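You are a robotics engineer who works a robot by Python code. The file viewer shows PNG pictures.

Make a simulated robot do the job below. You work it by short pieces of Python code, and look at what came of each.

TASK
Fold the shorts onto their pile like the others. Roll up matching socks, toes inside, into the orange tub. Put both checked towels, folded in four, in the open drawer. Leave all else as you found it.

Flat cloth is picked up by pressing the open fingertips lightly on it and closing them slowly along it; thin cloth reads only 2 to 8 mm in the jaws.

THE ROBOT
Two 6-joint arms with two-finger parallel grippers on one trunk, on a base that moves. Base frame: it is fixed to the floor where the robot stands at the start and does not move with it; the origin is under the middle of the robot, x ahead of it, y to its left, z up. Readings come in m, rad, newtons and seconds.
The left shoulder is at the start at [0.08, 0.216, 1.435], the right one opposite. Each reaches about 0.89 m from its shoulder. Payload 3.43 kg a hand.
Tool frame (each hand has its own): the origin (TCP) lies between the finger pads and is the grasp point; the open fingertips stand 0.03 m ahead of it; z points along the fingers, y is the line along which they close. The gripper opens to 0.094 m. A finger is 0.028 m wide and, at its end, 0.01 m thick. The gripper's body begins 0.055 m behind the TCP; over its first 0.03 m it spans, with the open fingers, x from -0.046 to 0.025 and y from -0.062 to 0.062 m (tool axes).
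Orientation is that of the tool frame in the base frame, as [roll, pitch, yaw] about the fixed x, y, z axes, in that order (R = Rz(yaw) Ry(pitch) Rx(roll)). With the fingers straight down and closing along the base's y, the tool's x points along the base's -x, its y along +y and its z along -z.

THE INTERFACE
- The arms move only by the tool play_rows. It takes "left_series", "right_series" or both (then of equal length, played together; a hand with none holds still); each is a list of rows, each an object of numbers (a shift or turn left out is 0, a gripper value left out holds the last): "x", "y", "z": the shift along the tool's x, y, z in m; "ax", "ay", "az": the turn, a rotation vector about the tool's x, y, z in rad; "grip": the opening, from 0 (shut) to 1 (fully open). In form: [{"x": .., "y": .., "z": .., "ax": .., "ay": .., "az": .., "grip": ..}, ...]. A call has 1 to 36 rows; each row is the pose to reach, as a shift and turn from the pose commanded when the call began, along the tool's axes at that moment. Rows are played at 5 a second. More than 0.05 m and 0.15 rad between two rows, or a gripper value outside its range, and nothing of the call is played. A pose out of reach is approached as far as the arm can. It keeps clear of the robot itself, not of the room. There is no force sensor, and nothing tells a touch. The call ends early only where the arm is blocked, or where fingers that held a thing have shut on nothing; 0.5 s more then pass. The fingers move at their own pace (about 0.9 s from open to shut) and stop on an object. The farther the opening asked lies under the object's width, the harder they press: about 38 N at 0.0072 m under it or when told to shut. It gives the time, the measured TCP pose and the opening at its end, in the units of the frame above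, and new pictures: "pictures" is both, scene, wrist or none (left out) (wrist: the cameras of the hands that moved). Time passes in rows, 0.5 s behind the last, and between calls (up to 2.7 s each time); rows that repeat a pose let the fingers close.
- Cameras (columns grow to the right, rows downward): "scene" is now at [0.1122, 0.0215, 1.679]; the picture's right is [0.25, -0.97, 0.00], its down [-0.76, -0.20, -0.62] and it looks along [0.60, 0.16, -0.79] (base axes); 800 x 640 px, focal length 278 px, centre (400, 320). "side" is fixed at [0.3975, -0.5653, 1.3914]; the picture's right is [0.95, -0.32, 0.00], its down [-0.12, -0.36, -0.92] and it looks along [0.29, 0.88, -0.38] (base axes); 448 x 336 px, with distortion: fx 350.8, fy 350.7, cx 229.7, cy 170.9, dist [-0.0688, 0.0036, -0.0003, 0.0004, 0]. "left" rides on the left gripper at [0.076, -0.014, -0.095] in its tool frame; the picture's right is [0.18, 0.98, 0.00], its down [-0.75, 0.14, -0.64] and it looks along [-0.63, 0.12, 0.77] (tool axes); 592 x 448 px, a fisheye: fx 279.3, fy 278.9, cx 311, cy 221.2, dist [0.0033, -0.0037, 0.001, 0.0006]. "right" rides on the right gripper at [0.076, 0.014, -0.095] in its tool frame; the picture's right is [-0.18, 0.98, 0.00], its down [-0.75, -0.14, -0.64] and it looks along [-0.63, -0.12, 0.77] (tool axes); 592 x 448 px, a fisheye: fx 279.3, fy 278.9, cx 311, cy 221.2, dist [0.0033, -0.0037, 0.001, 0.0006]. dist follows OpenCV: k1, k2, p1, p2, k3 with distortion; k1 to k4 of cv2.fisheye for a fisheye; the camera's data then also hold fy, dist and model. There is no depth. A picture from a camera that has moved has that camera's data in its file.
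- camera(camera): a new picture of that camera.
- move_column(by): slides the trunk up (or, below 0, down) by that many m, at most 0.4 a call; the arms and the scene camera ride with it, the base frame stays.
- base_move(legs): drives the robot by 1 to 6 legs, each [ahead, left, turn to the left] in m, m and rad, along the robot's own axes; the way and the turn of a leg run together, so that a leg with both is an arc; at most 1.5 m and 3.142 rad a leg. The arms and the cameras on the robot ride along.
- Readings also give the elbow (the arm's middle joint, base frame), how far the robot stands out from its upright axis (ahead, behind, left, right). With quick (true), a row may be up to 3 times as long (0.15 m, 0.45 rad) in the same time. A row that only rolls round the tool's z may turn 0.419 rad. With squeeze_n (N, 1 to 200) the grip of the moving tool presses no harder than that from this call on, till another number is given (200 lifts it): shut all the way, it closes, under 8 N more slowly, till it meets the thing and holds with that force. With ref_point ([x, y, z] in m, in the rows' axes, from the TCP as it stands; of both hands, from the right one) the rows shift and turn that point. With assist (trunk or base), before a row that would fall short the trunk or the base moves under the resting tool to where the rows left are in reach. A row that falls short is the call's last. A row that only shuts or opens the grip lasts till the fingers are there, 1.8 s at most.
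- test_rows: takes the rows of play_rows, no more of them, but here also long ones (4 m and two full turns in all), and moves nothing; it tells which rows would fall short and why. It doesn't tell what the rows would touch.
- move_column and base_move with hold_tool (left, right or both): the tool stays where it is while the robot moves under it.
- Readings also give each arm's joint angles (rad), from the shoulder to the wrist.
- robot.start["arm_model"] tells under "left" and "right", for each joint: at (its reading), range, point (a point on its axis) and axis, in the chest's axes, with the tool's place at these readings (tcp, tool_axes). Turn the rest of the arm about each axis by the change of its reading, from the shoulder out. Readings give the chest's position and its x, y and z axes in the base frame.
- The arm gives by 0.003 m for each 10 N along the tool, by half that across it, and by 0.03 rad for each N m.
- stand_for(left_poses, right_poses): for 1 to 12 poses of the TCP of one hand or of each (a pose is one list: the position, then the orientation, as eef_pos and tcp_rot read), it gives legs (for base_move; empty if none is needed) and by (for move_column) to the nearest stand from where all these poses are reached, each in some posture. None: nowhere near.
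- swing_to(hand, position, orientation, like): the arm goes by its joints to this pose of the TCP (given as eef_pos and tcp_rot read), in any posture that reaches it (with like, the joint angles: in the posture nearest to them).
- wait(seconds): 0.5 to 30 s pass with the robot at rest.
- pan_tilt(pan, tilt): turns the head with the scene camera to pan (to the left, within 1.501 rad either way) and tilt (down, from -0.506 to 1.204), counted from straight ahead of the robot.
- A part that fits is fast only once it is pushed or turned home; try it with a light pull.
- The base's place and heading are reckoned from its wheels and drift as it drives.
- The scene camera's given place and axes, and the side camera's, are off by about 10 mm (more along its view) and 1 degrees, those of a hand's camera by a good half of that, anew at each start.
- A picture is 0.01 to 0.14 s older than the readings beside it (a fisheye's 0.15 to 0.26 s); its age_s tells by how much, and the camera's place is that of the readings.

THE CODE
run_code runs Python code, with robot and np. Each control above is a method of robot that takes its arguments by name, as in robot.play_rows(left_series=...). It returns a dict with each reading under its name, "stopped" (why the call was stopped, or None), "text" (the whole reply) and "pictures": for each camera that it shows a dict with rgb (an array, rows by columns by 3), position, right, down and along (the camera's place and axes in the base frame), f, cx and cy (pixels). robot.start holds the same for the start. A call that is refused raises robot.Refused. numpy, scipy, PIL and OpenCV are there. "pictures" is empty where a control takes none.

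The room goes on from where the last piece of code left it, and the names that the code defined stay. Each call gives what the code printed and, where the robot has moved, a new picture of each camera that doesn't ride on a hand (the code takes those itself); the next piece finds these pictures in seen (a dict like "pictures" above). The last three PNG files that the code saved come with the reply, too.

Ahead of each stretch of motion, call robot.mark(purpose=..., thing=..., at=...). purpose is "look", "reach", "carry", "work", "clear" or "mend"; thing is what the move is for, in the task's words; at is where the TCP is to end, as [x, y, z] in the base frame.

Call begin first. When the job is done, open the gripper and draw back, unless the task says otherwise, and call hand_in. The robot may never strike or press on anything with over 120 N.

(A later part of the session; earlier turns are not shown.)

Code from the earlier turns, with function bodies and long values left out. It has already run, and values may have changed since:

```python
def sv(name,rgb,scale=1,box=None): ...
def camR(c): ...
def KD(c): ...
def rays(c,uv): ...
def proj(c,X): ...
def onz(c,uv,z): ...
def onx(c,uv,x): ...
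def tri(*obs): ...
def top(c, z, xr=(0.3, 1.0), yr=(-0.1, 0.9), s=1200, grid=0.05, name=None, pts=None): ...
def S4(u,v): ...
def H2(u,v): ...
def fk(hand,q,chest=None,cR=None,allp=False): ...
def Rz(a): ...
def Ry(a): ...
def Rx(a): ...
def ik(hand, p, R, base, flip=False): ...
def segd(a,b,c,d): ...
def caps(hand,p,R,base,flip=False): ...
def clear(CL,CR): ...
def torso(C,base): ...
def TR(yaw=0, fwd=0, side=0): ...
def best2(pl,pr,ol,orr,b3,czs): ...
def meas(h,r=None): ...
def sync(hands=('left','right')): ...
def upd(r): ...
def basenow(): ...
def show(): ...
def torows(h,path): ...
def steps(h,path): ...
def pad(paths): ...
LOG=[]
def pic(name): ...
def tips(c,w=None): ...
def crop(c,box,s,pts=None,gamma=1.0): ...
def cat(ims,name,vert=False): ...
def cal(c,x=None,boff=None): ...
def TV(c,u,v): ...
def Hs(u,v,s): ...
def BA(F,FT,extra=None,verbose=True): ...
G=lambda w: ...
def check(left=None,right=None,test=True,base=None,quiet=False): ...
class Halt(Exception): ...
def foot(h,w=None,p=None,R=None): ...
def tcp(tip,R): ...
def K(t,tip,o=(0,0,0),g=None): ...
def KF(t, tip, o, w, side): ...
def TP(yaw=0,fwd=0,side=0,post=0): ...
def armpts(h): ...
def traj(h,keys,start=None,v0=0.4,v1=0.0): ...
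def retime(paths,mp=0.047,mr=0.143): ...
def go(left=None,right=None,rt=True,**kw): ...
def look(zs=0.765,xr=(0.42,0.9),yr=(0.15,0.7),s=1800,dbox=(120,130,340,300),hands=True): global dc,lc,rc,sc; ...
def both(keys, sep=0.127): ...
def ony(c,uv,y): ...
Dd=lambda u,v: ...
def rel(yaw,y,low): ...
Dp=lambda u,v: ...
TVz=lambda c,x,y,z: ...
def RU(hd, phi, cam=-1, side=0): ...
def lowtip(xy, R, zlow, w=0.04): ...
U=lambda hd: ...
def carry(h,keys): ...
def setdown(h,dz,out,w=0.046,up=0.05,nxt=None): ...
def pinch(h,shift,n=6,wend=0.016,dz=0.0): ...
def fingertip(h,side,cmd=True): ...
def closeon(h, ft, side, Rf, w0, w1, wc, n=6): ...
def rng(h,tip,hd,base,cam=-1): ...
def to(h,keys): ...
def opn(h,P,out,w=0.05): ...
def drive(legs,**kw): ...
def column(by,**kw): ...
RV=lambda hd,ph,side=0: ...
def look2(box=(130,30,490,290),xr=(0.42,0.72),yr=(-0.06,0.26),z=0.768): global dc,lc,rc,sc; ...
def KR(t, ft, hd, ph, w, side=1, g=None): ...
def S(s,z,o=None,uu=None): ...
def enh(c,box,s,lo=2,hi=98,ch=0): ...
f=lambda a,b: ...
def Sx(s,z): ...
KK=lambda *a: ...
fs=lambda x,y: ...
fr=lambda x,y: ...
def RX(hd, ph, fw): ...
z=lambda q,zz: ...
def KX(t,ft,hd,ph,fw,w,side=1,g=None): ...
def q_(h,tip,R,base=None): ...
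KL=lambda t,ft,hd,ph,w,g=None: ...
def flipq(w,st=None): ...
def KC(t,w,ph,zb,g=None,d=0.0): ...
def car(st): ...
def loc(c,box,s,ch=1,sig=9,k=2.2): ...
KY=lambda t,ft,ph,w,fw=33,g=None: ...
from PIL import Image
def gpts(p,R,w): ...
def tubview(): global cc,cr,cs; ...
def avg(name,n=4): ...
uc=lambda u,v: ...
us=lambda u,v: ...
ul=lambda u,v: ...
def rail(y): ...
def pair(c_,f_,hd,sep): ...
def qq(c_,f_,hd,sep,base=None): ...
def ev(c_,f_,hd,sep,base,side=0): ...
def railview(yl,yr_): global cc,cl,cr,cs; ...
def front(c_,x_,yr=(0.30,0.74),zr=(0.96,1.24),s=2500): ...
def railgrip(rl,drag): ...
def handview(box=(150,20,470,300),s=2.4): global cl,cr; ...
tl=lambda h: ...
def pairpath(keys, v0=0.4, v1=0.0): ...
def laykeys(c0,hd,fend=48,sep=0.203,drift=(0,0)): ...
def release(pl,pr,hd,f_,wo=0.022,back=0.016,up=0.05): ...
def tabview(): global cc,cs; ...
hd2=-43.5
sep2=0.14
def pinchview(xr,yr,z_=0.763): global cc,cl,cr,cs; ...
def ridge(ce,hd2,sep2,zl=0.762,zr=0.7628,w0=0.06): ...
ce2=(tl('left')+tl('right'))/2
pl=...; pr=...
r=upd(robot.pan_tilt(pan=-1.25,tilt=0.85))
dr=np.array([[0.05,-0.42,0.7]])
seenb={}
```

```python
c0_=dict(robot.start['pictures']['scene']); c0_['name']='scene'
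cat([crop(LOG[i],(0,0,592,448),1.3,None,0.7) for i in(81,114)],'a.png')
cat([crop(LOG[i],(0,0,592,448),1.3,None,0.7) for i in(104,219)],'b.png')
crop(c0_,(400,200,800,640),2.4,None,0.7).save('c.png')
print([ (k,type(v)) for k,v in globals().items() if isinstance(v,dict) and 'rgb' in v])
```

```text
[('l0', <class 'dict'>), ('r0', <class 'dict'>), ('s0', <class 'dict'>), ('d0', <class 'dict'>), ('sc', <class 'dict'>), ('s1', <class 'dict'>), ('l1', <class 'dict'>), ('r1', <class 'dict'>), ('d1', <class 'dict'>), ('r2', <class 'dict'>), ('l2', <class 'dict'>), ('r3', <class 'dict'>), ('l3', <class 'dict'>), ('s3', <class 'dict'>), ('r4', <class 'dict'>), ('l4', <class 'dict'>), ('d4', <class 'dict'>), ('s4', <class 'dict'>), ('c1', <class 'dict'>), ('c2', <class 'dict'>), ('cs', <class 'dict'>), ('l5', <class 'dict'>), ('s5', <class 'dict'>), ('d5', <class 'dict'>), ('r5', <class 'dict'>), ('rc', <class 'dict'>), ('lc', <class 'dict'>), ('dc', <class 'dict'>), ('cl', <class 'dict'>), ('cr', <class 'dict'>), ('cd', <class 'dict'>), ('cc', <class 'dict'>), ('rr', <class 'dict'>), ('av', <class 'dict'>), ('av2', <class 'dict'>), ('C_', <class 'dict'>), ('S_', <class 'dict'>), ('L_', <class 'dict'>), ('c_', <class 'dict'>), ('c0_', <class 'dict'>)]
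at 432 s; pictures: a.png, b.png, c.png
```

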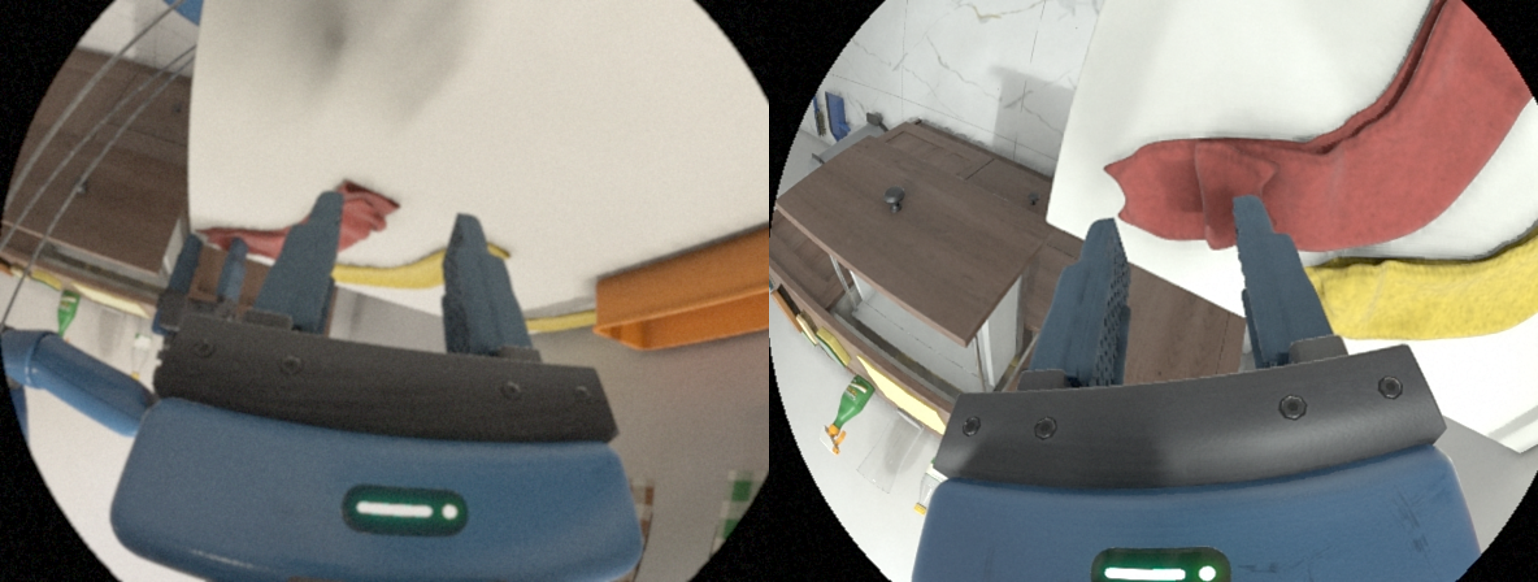

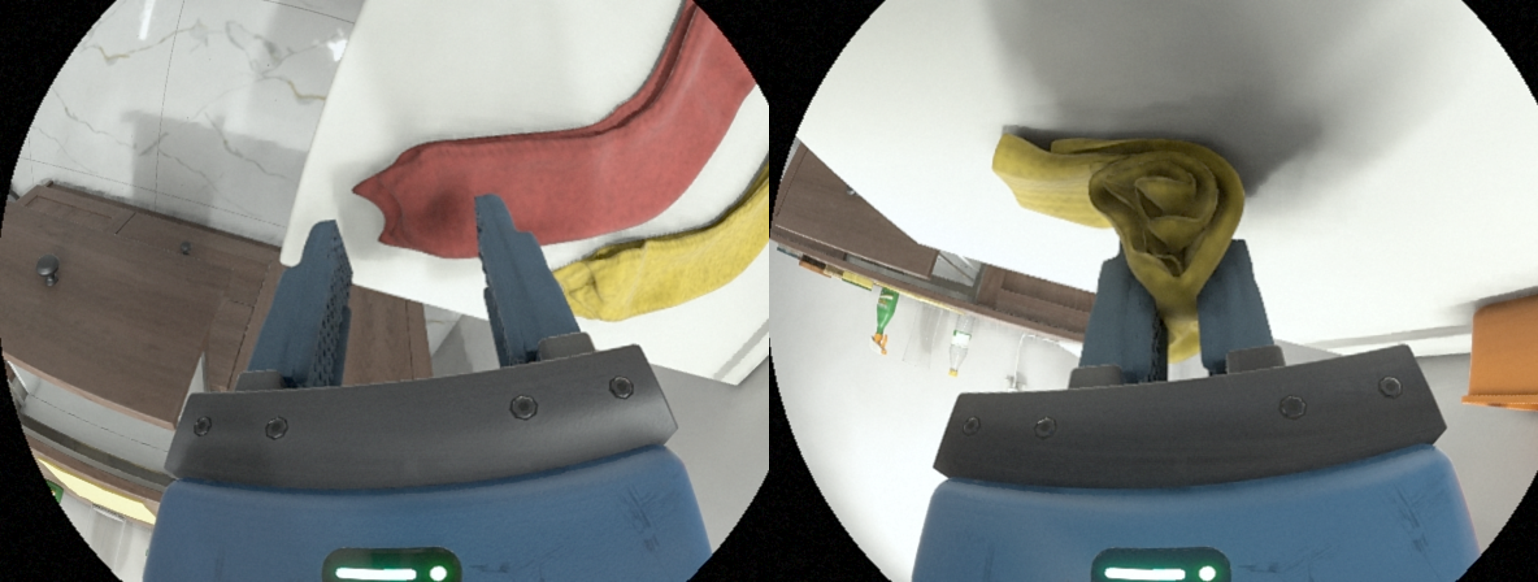

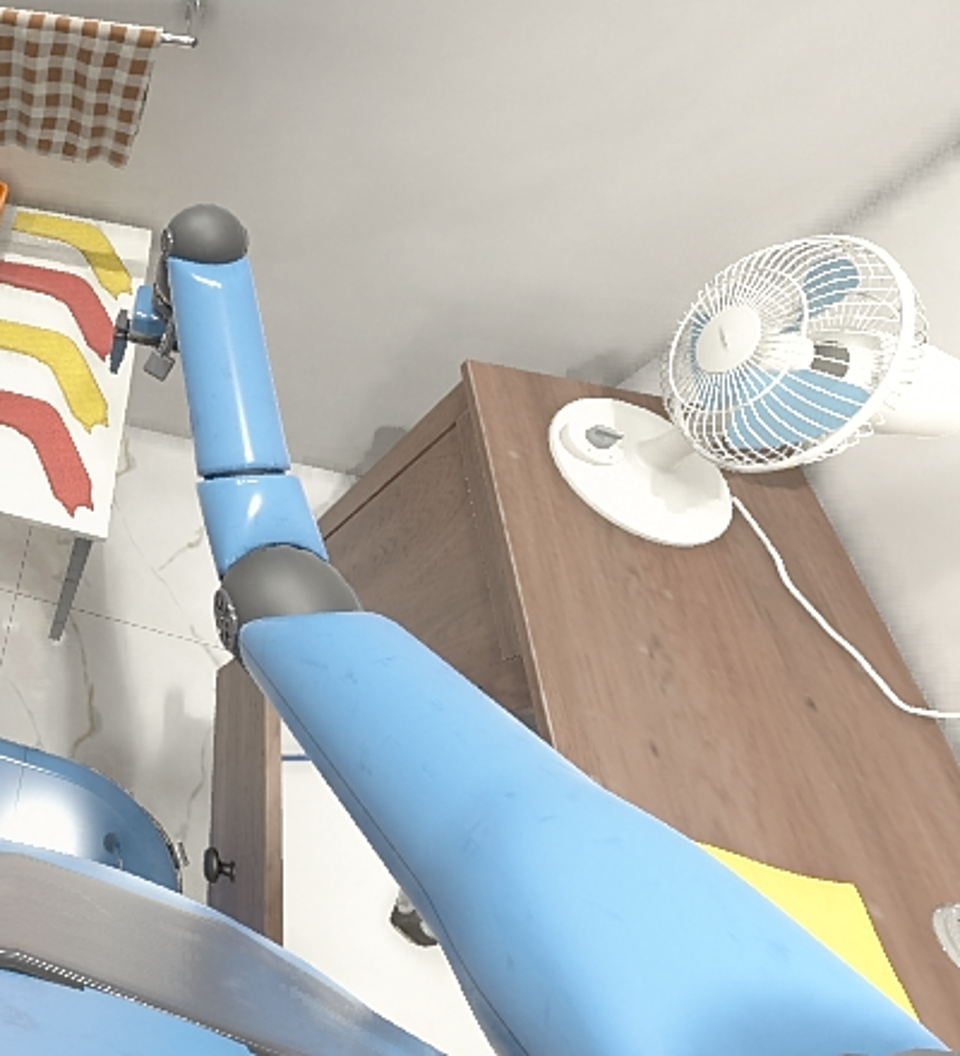

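```python
A_=cal(LOG[114]); B_=cal(LOG[104]); D_=cal(LOG[81]); E_=cal(c0_)
kn=tri((A_,(95.4,152)),(B_,(36,206)),(D_,(63,144)),(E_,(488,560))); print('knob',kn)
yk=kn[0][1]-0.025
print(ony(A_,[(153,265),(7,163),(213,182),(86,107)],yk).round(3))
print(ony(E_,[(400+219/2.4,200+672/2.4),(400+266/2.4,200+900/2.4)],yk).round(3))
```

```text
knob (array([ 0.1568, -0.2307,  0.6603]), [0.0041, 0.0026, 0.0042, 0.0071])
[[ 0.392 -0.256  0.772]
 [-0.026 -0.256  0.784]
 [ 0.385 -0.256  0.568]
 [-0.023 -0.256  0.542]]
[[ 0.38  -0.256  0.532]
 [ 0.134 -0.256  0.761]]
at 432 s; pictures: none, as the robot has not moved
```

```python
robot.mark(purpose="carry",thing="green checked towel",at=[0.16,-0.38,0.968])
upd(robot.pan_tilt(pan=0.0,tilt=1.05))
drive([[0.09,-0.16,-1.574],[0.18,0.035,0]])
handview((0,0,592,448),1.3)
```

```text
[] None
t 439.9 stopped None base [0.0911, 0.1368, -1.597] chest z 1.3203
  left [ 0.1405 -0.3902  0.9678] err mm [0. 0. 0.] rot err [0. 0. 0.] w 0.003 q [-0.45, 0.096, 0.0, 2.122, -0.281, -1.567, -1.215]
  right [ 0.0016 -0.3866  0.9663] err mm [0. 0. 0.] rot err [0. 0. 0.] w 0.01 q [-0.422, 0.084, 0.0, 2.133, -0.269, -1.562, -1.232]
at 440 s; pictures: scene, side, a.png
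```

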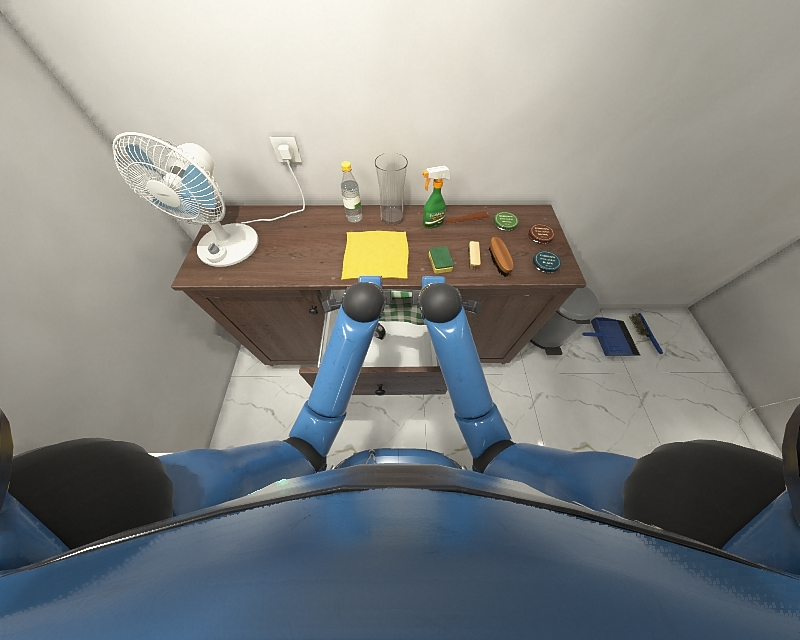

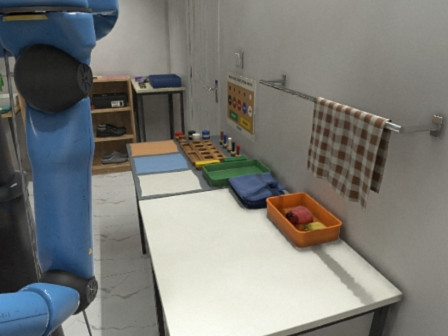

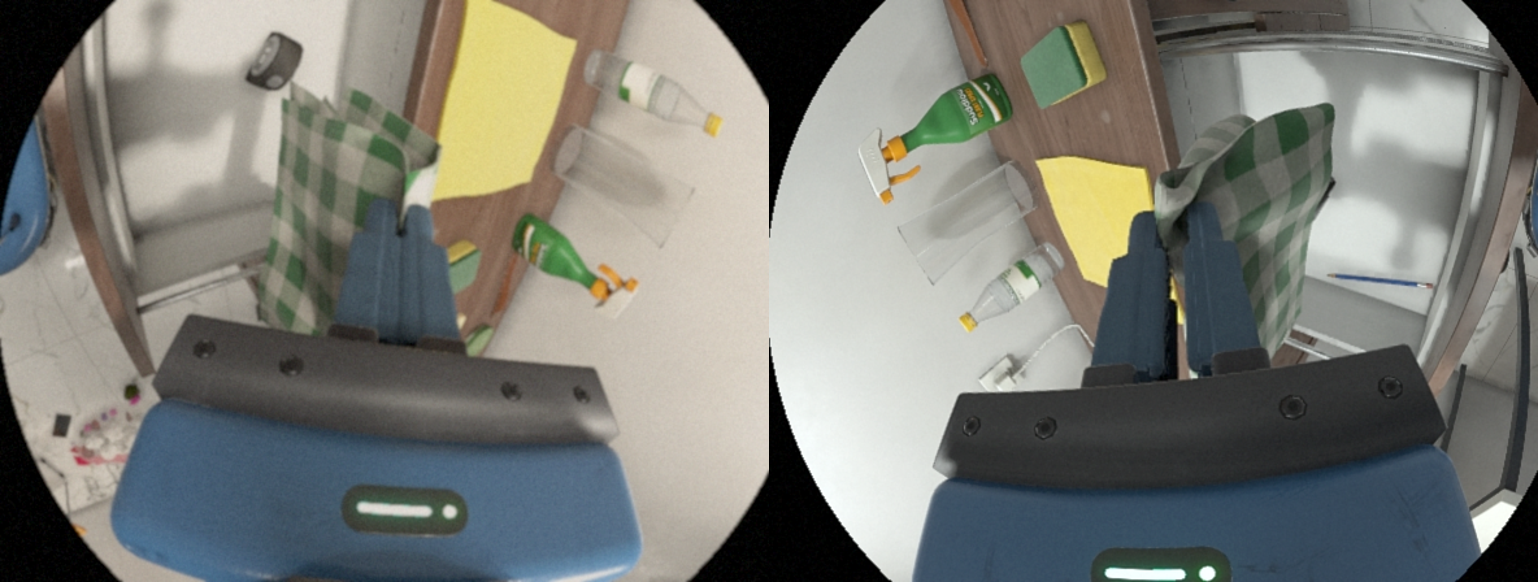

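```python
cl=avg('left',3); cr=avg('right',3); cc=avg('scene',3)
crop(cc,(280,260,500,410),7,None,0.8).save('a.png')
crop(cl,(0,0,400,330),3.4,None,0.7).save('b.png')
crop(cr,(270,0,592,340),3.4,None,0.7).save('c.png')
```

```text
at 443 s; pictures: a.png, b.png, c.png
```

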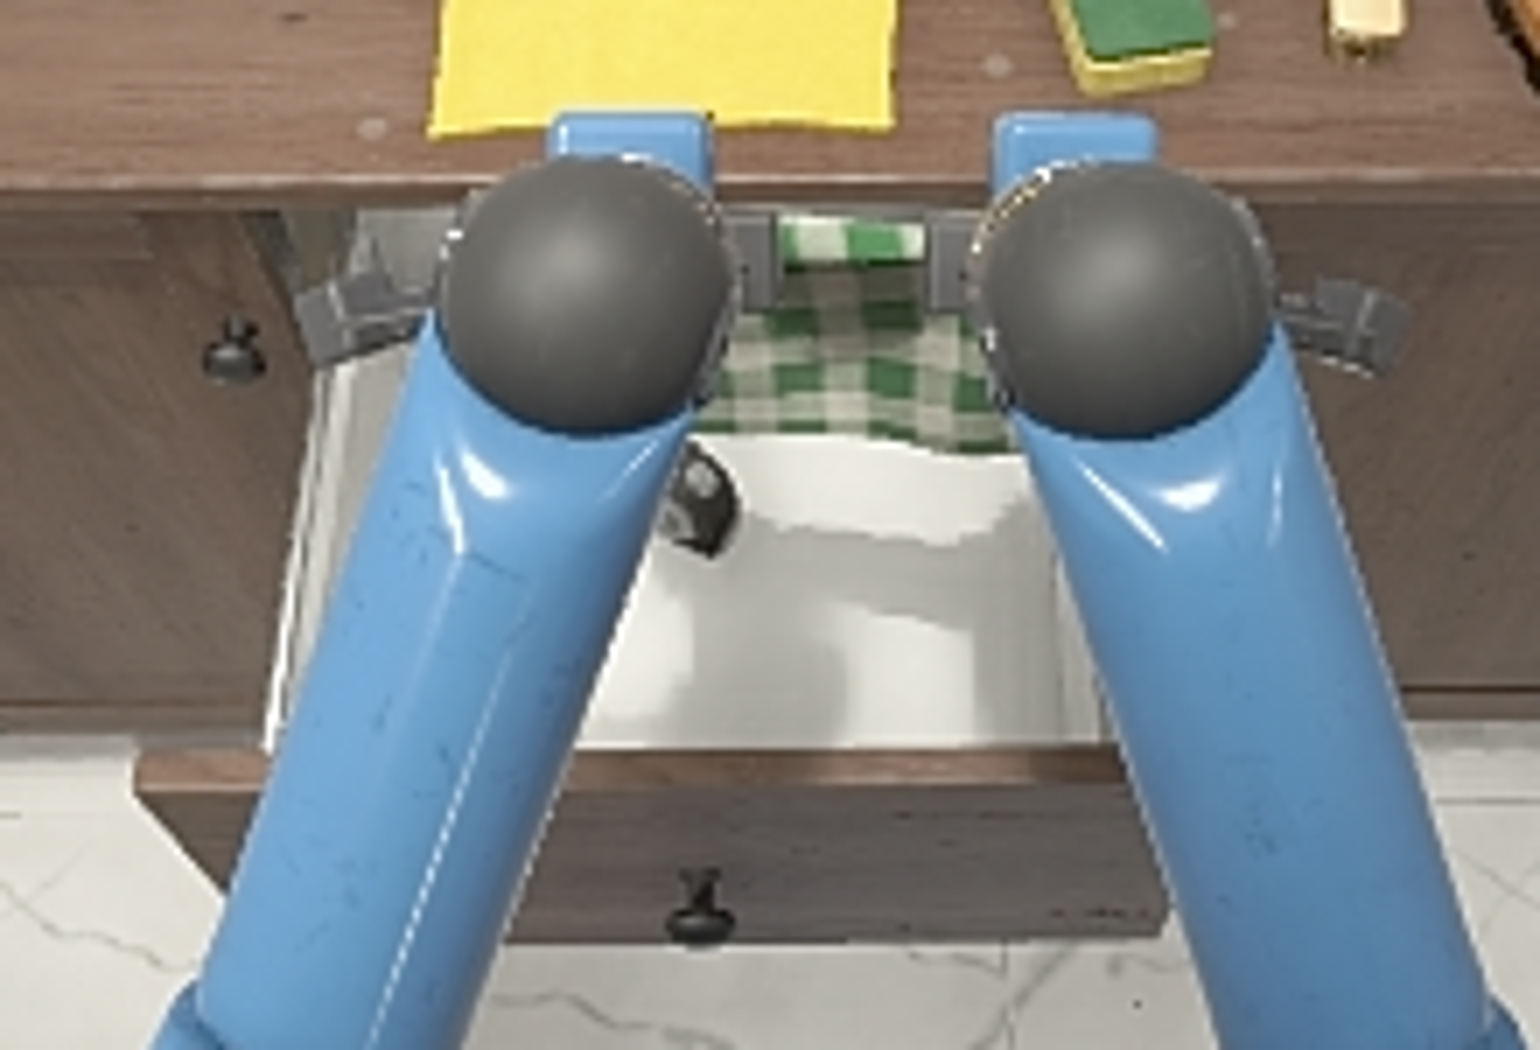

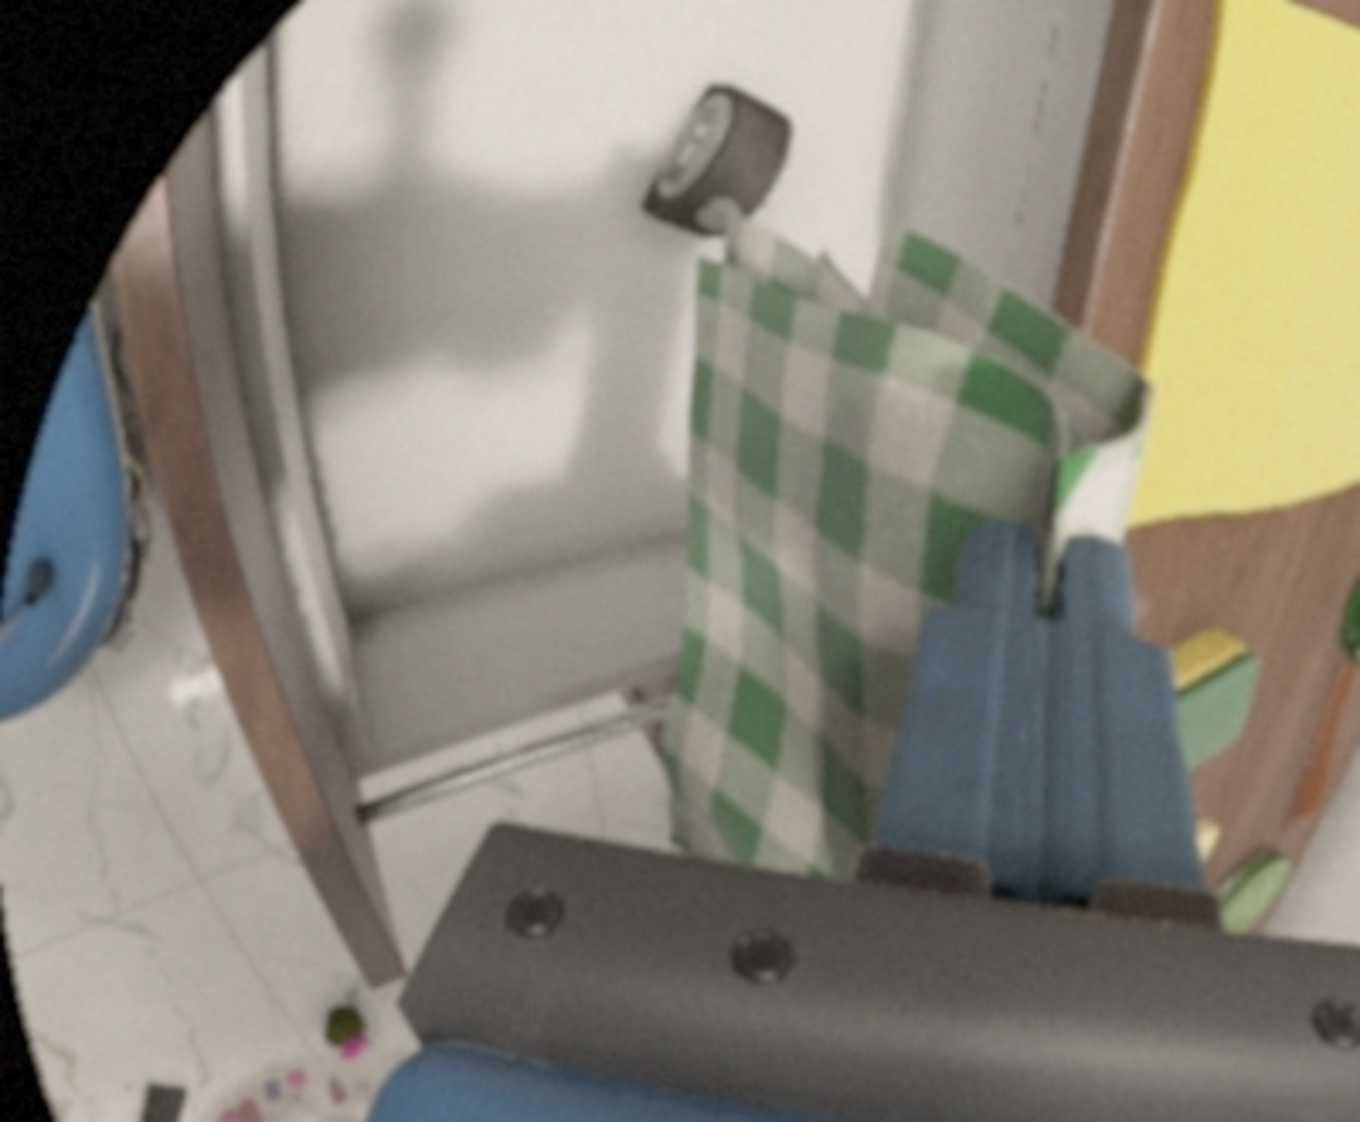

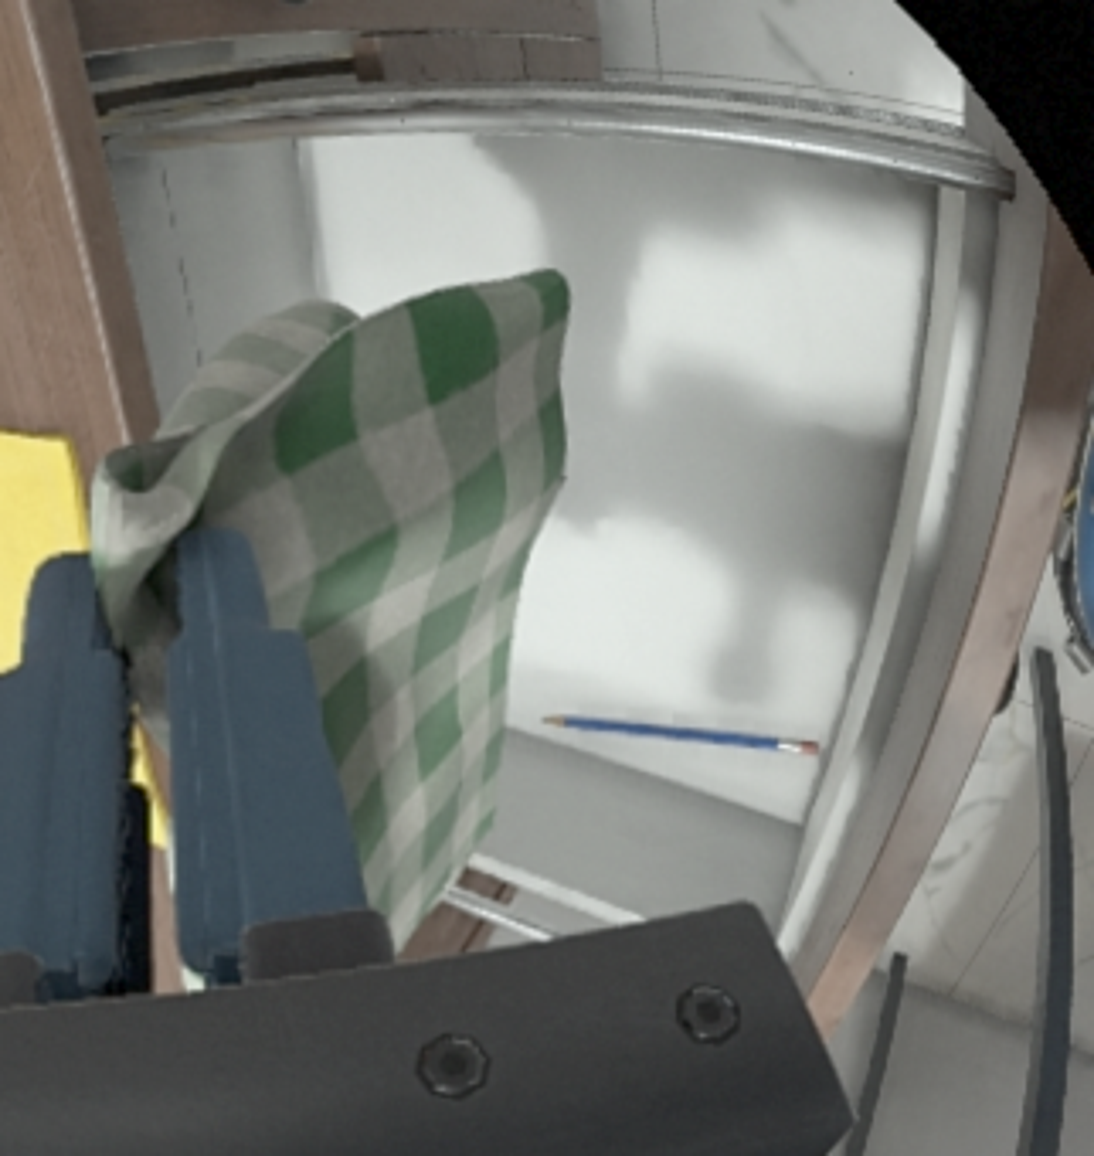

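```python
C_,L_,R_=cal(cc),cal(cl),cal(cr)
uc=lambda u,v:(C_,(280+u/7-.5,260+v/7-.5)); ul=lambda u,v:(L_,(u/3.4-.5,v/3.4-.5)); ur=lambda u,v:(R_,(270+u/3.4-.5,v/3.4-.5))
print('tape corner',tri(uc(712,557),ul(645,208)))
print('rail front right',tri(ul(365,812),ur(1012,185)))
print('ycloth FL',tri(uc(428,136),ul(1222,0)),'FR',tri(uc(893,128),ul(1125,527),ur(72,437)))
for z_ in(0.75,0.76,0.77,0.78):
    print(z_,'front top inner: scene',onz(C_,[uc(137,750)[1],uc(1110,743)[1]],z_).round(3).tolist(),'L',onz(L_,[ul(405,974)[1],ul(165,200)[1]],z_).round(3).tolist(),'R',onz(R_,[ur(1045,220)[1],ur(815,1000)[1]],z_).round(3).tolist())
for z_ in(0.55,0.57,0.59):
    print(z_,'back floor line L',onz(L_,[ul(915,10)[1],ul(885,200)[1]],z_).round(3).tolist(),'R',onz(R_,[ur(297,145)[1],ur(315,290)[1]],z_).round(3).tolist(),'right floor line L',onz(L_,[ul(355,620)[1],ul(680,535)[1]],z_).round(3).tolist(),'left floor R',onz(R_,[ur(510,730)[1],ur(800,825)[1]],z_).round(3).tolist())
for z_ in(0.78,0.8,0.82):
    print(z_,'top edge',onz(C_,[uc(0,188)[1],uc(1500,172)[1]],z_).round(3).tolist(),onz(L_,[ul(1150,0)[1],ul(1085,310)[1]],z_).round(3).tolist(),onz(R_,[ur(25,0)[1],ur(125,430)[1]],z_).round(3).tolist())
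ims=[]
for c_ in(L_,R_,C_):
    top(c_,0.575,(-0.1,0.42),(-0.66,-0.22),s=1180,name='t.png',grid=0.05); ims.append(Image.open('t.png').copy())
cat(ims,'a.png')
```

```text
tape corner (array([ 0.1412, -0.4576,  0.581 ]), [0.0004, 0.0004])
rail front right (array([-0.0499, -0.2725,  0.7158]), [0.0004, 0.0004])
ycloth FL (array([ 0.259 , -0.5571,  0.8221]), [0.0038, 0.0038]) FR (array([ 0.0454, -0.5803,  0.8019]), [0.0037, 0.006, 0.0032])
0.75 front top inner: scene [[0.377, -0.285, 0.75], [-0.041, -0.279, 0.75]] L [[-0.114, -0.262, 0.75], [0.2, -0.266, 0.75]] R [[-0.045, -0.267, 0.75], [0.262, -0.267, 0.75]]
0.76 front top inner: scene [[0.373, -0.281, 0.76], [-0.039, -0.275, 0.76]] L [[-0.102, -0.264, 0.76], [0.201, -0.268, 0.76]] R [[-0.046, -0.269, 0.76], [0.25, -0.269, 0.76]]
0.77 front top inner: scene [[0.369, -0.278, 0.77], [-0.037, -0.272, 0.77]] L [[-0.091, -0.266, 0.77], [0.202, -0.27, 0.77]] R [[-0.047, -0.271, 0.77], [0.238, -0.271, 0.77]]
0.78 front top inner: scene [[0.366, -0.274, 0.78], [-0.036, -0.268, 0.78]] L [[-0.079, -0.268, 0.78], [0.203, -0.272, 0.78]] R [[-0.048, -0.272, 0.78], [0.226, -0.273, 0.78]]
0.55 back floor line L [[0.247, -0.611, 0.55], [0.133, -0.608, 0.55]] R [[-0.032, -0.618, 0.55], [0.057, -0.622, 0.55]] right floor line L [[-0.057, -0.283, 0.55], [-0.063, -0.484, 0.55]] left floor R [[0.349, -0.502, 0.55], [0.349, -0.293, 0.55]]
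0.57 back floor line L [[0.246, -0.599, 0.57], [0.136, -0.597, 0.57]] R [[-0.034, -0.605, 0.57], [0.051, -0.609, 0.57]] right floor line L [[-0.045, -0.285, 0.57], [-0.051, -0.477, 0.57]] left floor R [[0.331, -0.494, 0.57], [0.331, -0.294, 0.57]]
0.59 back floor line L [[0.245, -0.587, 0.59], [0.14, -0.585, 0.59]] R [[-0.035, -0.592, 0.59], [0.046, -0.596, 0.59]] right floor line L [[-0.034, -0.286, 0.59], [-0.04, -0.471, 0.59]] left floor R [[0.314, -0.486, 0.59], [0.314, -0.295, 0.59]]
0.78 top edge [[0.478, -0.566, 0.78], [-0.256, -0.561, 0.78]] [[0.254, -0.565, 0.78], [0.133, -0.564, 0.78]] [[-0.118, -0.566, 0.78], [0.051, -0.569, 0.78]]
0.8 top edge [[0.468, -0.55, 0.8], [-0.247, -0.546, 0.8]] [[0.251, -0.546, 0.8], [0.14, -0.545, 0.8]] [[-0.115, -0.546, 0.8], [0.041, -0.549, 0.8]]
0.82 top edge [[0.458, -0.535, 0.82], [-0.238, -0.53, 0.82]] [[0.249, -0.527, 0.82], [0.147, -0.526, 0.82]] [[-0.111, -0.526, 0.82], [0.031, -0.529, 0.82]]
at 443 s; pictures: t.png, a.png
```

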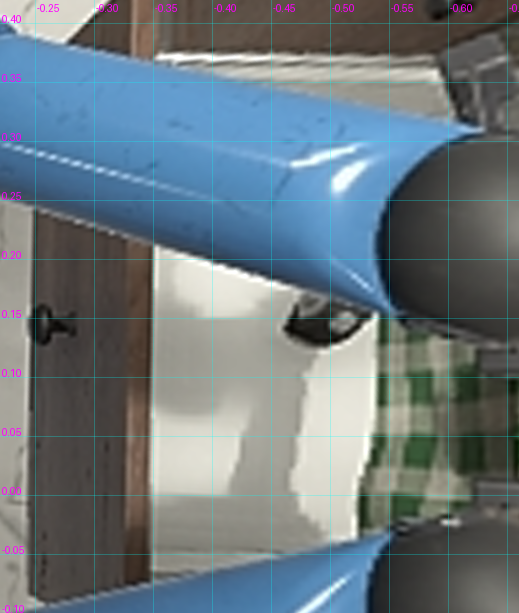

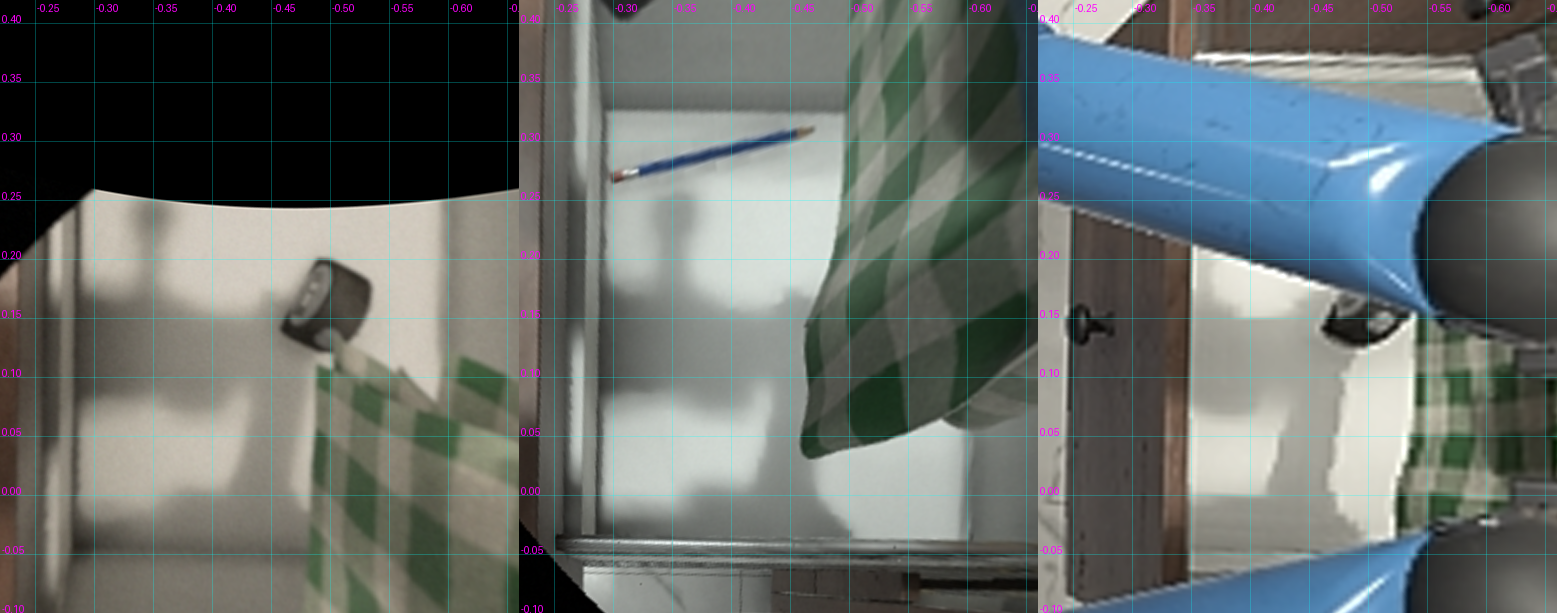

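```python
def boxd(P,lo,hi):
    d=np.maximum(np.array(lo)-P,P-np.array(hi)); return np.linalg.norm(np.maximum(d,0),axis=1)+np.minimum(d.max(1),0)
DB={'panel':((-0.08,-0.272,0.54),(0.375,-0.252,0.776)),'front':((-0.05,-0.287,0.56),(0.335,-0.27,0.69)),'rsid':((-0.058,-0.6,0.56),(-0.042,-0.27,0.723)),'lsid':((0.325,-0.6,0.56),(0.341,-0.27,0.723)),'top':((-0.55,-0.9,0.772),(0.86,-0.546,0.802)),'tape':((0.13,-0.525,0.57),(0.2,-0.456,0.643))}
def hpts(h,p,R,w_):
    g_=gpts(p,R,w_); loc_=(g_-p)@R
    if h=='left': loc_[:,1]*=-1
    return p+loc_@R.T
def drawclear(h,p,R,w_,base,DB=DB):
    g_=hpts(h,p,R,w_); C,q,sh,mar=caps(h,p,R,base,False); o={}
    for k,(lo,hi) in DB.items():
        d=boxd(g_,lo,hi).min()
        for (a_,b_,r_),rr in zip(C[:3],(0.06,0.048,0.048)): d=min(d,boxd(a_+np.linspace(0,1,30)[:,None]*(b_-a_),lo,hi).min()-rr)
        o[k]=d
    return o,q,sh,mar,C
KP=[(-0.36,0.86,5),(-0.345,0.78,-8),(-0.31,0.715,-18),(-0.345,0.68,-18),(-0.39,0.63,-18),(-0.425,0.592,-17)]
for by in(0.137,0.09,0.05):
  for cz in(1.32,1.27,1.22,1.17):
    b=(0.091,by,-1.597,cz); M=[];S=[];T=[];Dm={k:9 for k in DB};A=[]
    for y_,z_,f_ in KP:
        P_=pair((0.142,y_,z_),f_,-90,0.14); Cs={}; m=9
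        for h in P_:
            o,q,sh,mar,Cs[h]=drawclear(h,tcp(*P_[h]),P_[h][1],0.005,b); m=min(m,mar); S.append(sh); T.append(torso(Cs[h],b))
            for k in o: Dm[k]=min(Dm[k],o[k])
        M.append(round(float(m),2)); A.append(clear(Cs['left'],Cs['right']))
    print(by,cz,'margin',M,'short',round(max(S),3),'torso',round(min(T),3),'arms',round(min(A),3),{k:round(float(v),3) for k,v in Dm.items()})
```

```text
0.137 1.32 margin [0.01, 0.07, 0.14, 0.32, 0.18, 0.18] short 0.096 torso 0.07 arms 0.03 {'panel': 0.026, 'front': 0.031, 'rsid': 0.019, 'lsid': 0.018, 'top': 0.006, 'tape': -0.002}
0.137 1.27 margin [-0.14, -0.08, -0.02, 0.14, 0.18, 0.18] short 0.065 torso 0.081 arms 0.03 {'panel': 0.026, 'front': 0.031, 'rsid': 0.019, 'lsid': 0.018, 'top': 0.006, 'tape': -0.002}
0.137 1.22 margin [-0.28, -0.22, -0.17, -0.02, 0.23, 0.18] short 0.036 torso 0.089 arms 0.03 {'panel': 0.026, 'front': 0.031, 'rsid': 0.019, 'lsid': 0.018, 'top': 0.006, 'tape': -0.002}
0.137 1.17 margin [-0.43, -0.36, -0.32, -0.17, 0.06, 0.18] short 0.009 torso 0.095 arms 0.03 {'panel': 0.026, 'front': 0.031, 'rsid': 0.019, 'lsid': 0.018, 'top': 0.006, 'tape': -0.002}
0.09 1.32 margin [-0.02, 0.03, 0.1, 0.24, 0.18, 0.18] short 0.063 torso 0.046 arms 0.03 {'panel': 0.026, 'front': 0.031, 'rsid': 0.019, 'lsid': 0.018, 'top': 0.006, 'tape': -0.002}
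0.09 1.27 margin [-0.18, -0.12, -0.06, 0.08, 0.31, 0.18] short 0.03 torso 0.056 arms 0.03 {'panel': 0.026, 'front': 0.031, 'rsid': 0.019, 'lsid': 0.018, 'top': 0.006, 'tape': -0.002}
0.09 1.22 margin [-0.34, -0.27, -0.21, -0.08, 0.13, 0.35] short 0 torso 0.06 arms 0.03 {'panel': 0.026, 'front': 0.031, 'rsid': 0.019, 'lsid': 0.018, 'top': 0.006, 'tape': -0.002}
0.09 1.17 margin [-0.5, -0.42, -0.36, -0.23, -0.02, 0.16] short 0 torso 0.067 arms 0.03 {'panel': 0.021, 'front': 0.031, 'rsid': 0.019, 'lsid': 0.018, 'top': 0.006, 'tape': -0.002}
0.05 1.32 margin [-0.04, 0.01, 0.08, 0.21, 0.44, 0.18] short 0.037 torso 0.031 arms 0.03 {'panel': 0.026, 'front': 0.031, 'rsid': 0.019, 'lsid': 0.018, 'top': 0.006, 'tape': -0.002}
0.05 1.27 margin [-0.21, -0.14, -0.08, 0.05, 0.25, 0.32] short 0.002 torso 0.038 arms 0.03 {'panel': 0.026, 'front': 0.031, 'rsid': 0.019, 'lsid': 0.018, 'top': 0.006, 'tape': -0.002}
0.05 1.22 margin [-0.38, -0.3, -0.23, -0.11, 0.08, 0.27] short 0 torso 0.041 arms 0.03 {'panel': 0.026, 'front': 0.031, 'rsid': 0.019, 'lsid': 0.018, 'top': 0.006, 'tape': -0.002}
0.05 1.17 margin [-0.56, -0.46, -0.39, -0.26, -0.07, 0.1] short 0 torso 0.046 arms 0.03 {'panel': 0.007, 'front': 0.031, 'rsid': 0.019, 'lsid': 0.018, 'top': 0.006, 'tape': -0.002}
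at 443 s; pictures: none, as the robot has not moved
```

```python
robot.mark(purpose="carry",thing="green checked towel",at=[0.215,-0.33,0.74])
drive([[0.087,0.012,0.026]],hold_tool='both')
column(-0.06)
KP=[(4,-0.37,0.85,22),(8,-0.345,0.78,4),(12,-0.318,0.725,-7)]
pl,pr=pairpath([(t,(0.146 if t>4 else 0.125,y_,z_),f_,-90,0.14,0.0) for t,y_,z_,f_ in KP])
def drawcheck(pl,pr,w_=0.008):
    Dm={k:9 for k in DB}
    for h,p_ in(('left',pl),('right',pr)):
        for p,R,g in p_:
            o=drawclear(h,p,R,max(w_,g*0.094),basenow())[0]
            for k in o: Dm[k]=min(Dm[k],o[k])
    print({k:round(float(v),3) for k,v in Dm.items()})
drawcheck(pl,pr); check(pl,pr); handview((0,0,592,448),1.3)
```

```text
[] None
t 445.6 stopped None base [0.1008, 0.0486, -1.57] chest z 1.3203
  left [ 0.1412 -0.3893  0.9677] err mm [0. 0. 0.] rot err [0. 0. 0.] w 0.003 q [-0.649, -0.066, 0.0, 2.307, -0.384, -1.63, -1.091]
  right [ 0.0027 -0.386   0.9662] err mm [0. 0. 0.] rot err [0. 0. 0.] w 0.01 q [-0.492, -0.155, 0.0, 2.389, -0.326, -1.599, -1.164]
[] None
t 447.0 stopped None base [0.1008, 0.0484, -1.57] chest z 1.2603
  left [ 0.1409 -0.3896  0.9085] err mm [0. 0. 0.] rot err [0. 0. 0.] w 0.003 q [-0.649, -0.065, 0.0, 2.306, -0.386, -1.632, -1.091]
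  right [ 0.0028 -0.3862  0.9064] err mm [0. 0. 0.] rot err [0. 0. 0.] w 0.01 q [-0.492, -0.155, 0.0, 2.389, -0.326, -1.599, -1.166]
{'panel': 0.032, 'front': 0.04, 'rsid': 0.104, 'lsid': 0.095, 'top': 0.153, 'tape': 0.148}
rows 12 {'left': (0.0206, 0.095), 'right': (0.0202, 0.095)} arms/torso/joint margin/short [0.029 0.023 0.006 0.   ]
every row is in reach
at 447 s; pictures: scene, side, a.png
```

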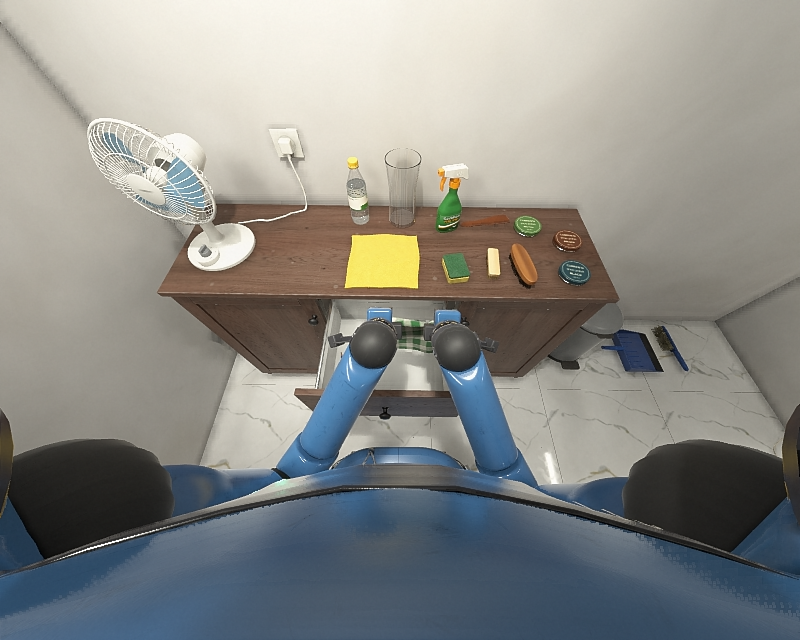

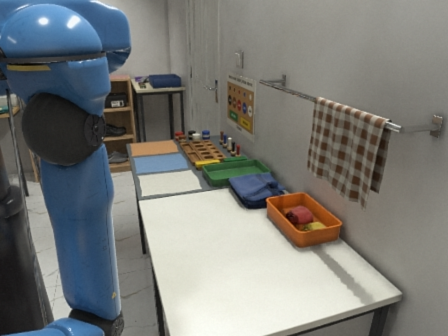

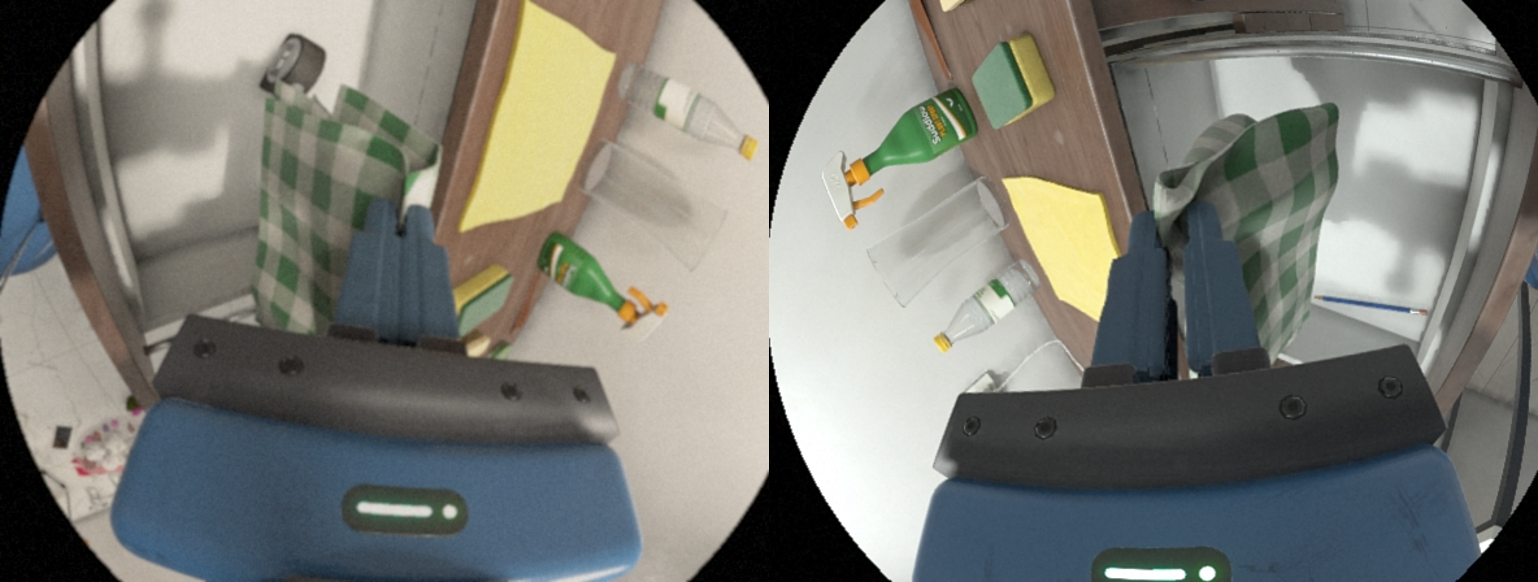

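```python
KP=[(4,-0.372,0.845,24),(8,-0.345,0.775,6),(12,-0.318,0.722,-5)]
pl,pr=pairpath([(t,(0.146 if t>4 else 0.122,y_,z_),f_,-90,0.14,0.0) for t,y_,z_,f_ in KP])
go(pl,pr); handview((20,0,590,400),1.35); cc=pic('scene'); crop(cc,(290,280,490,430),6,None,0.8).save('b.png')
```

```text
rows 12 {'left': (0.0206, 0.085), 'right': (0.0201, 0.085)} arms/torso/joint margin/short [0.029 0.023 0.05  0.   ]
every row is in reach
t 449.7 stopped None base [0.1008, 0.0485, -1.57] chest z 1.2604
  left [ 0.2166 -0.3202  0.7513] err mm [ 0.6  0.4 -0.6] rot err [-0.004 -0.002 -0.002] w 0.003 q [-0.319, -0.075, 0.0, 1.948, 0.026, -1.955, -1.246]
  right [ 0.0764 -0.32    0.7516] err mm [ 0.4  0.6 -0.3] rot err [-0.004 -0.002 -0.004] w 0.0097 q [-0.553, 0.026, 0.0, 1.84, 0.049, -1.936, -0.998]
wall 29.7
at 450 s; pictures: scene, side, a.png, b.png
```

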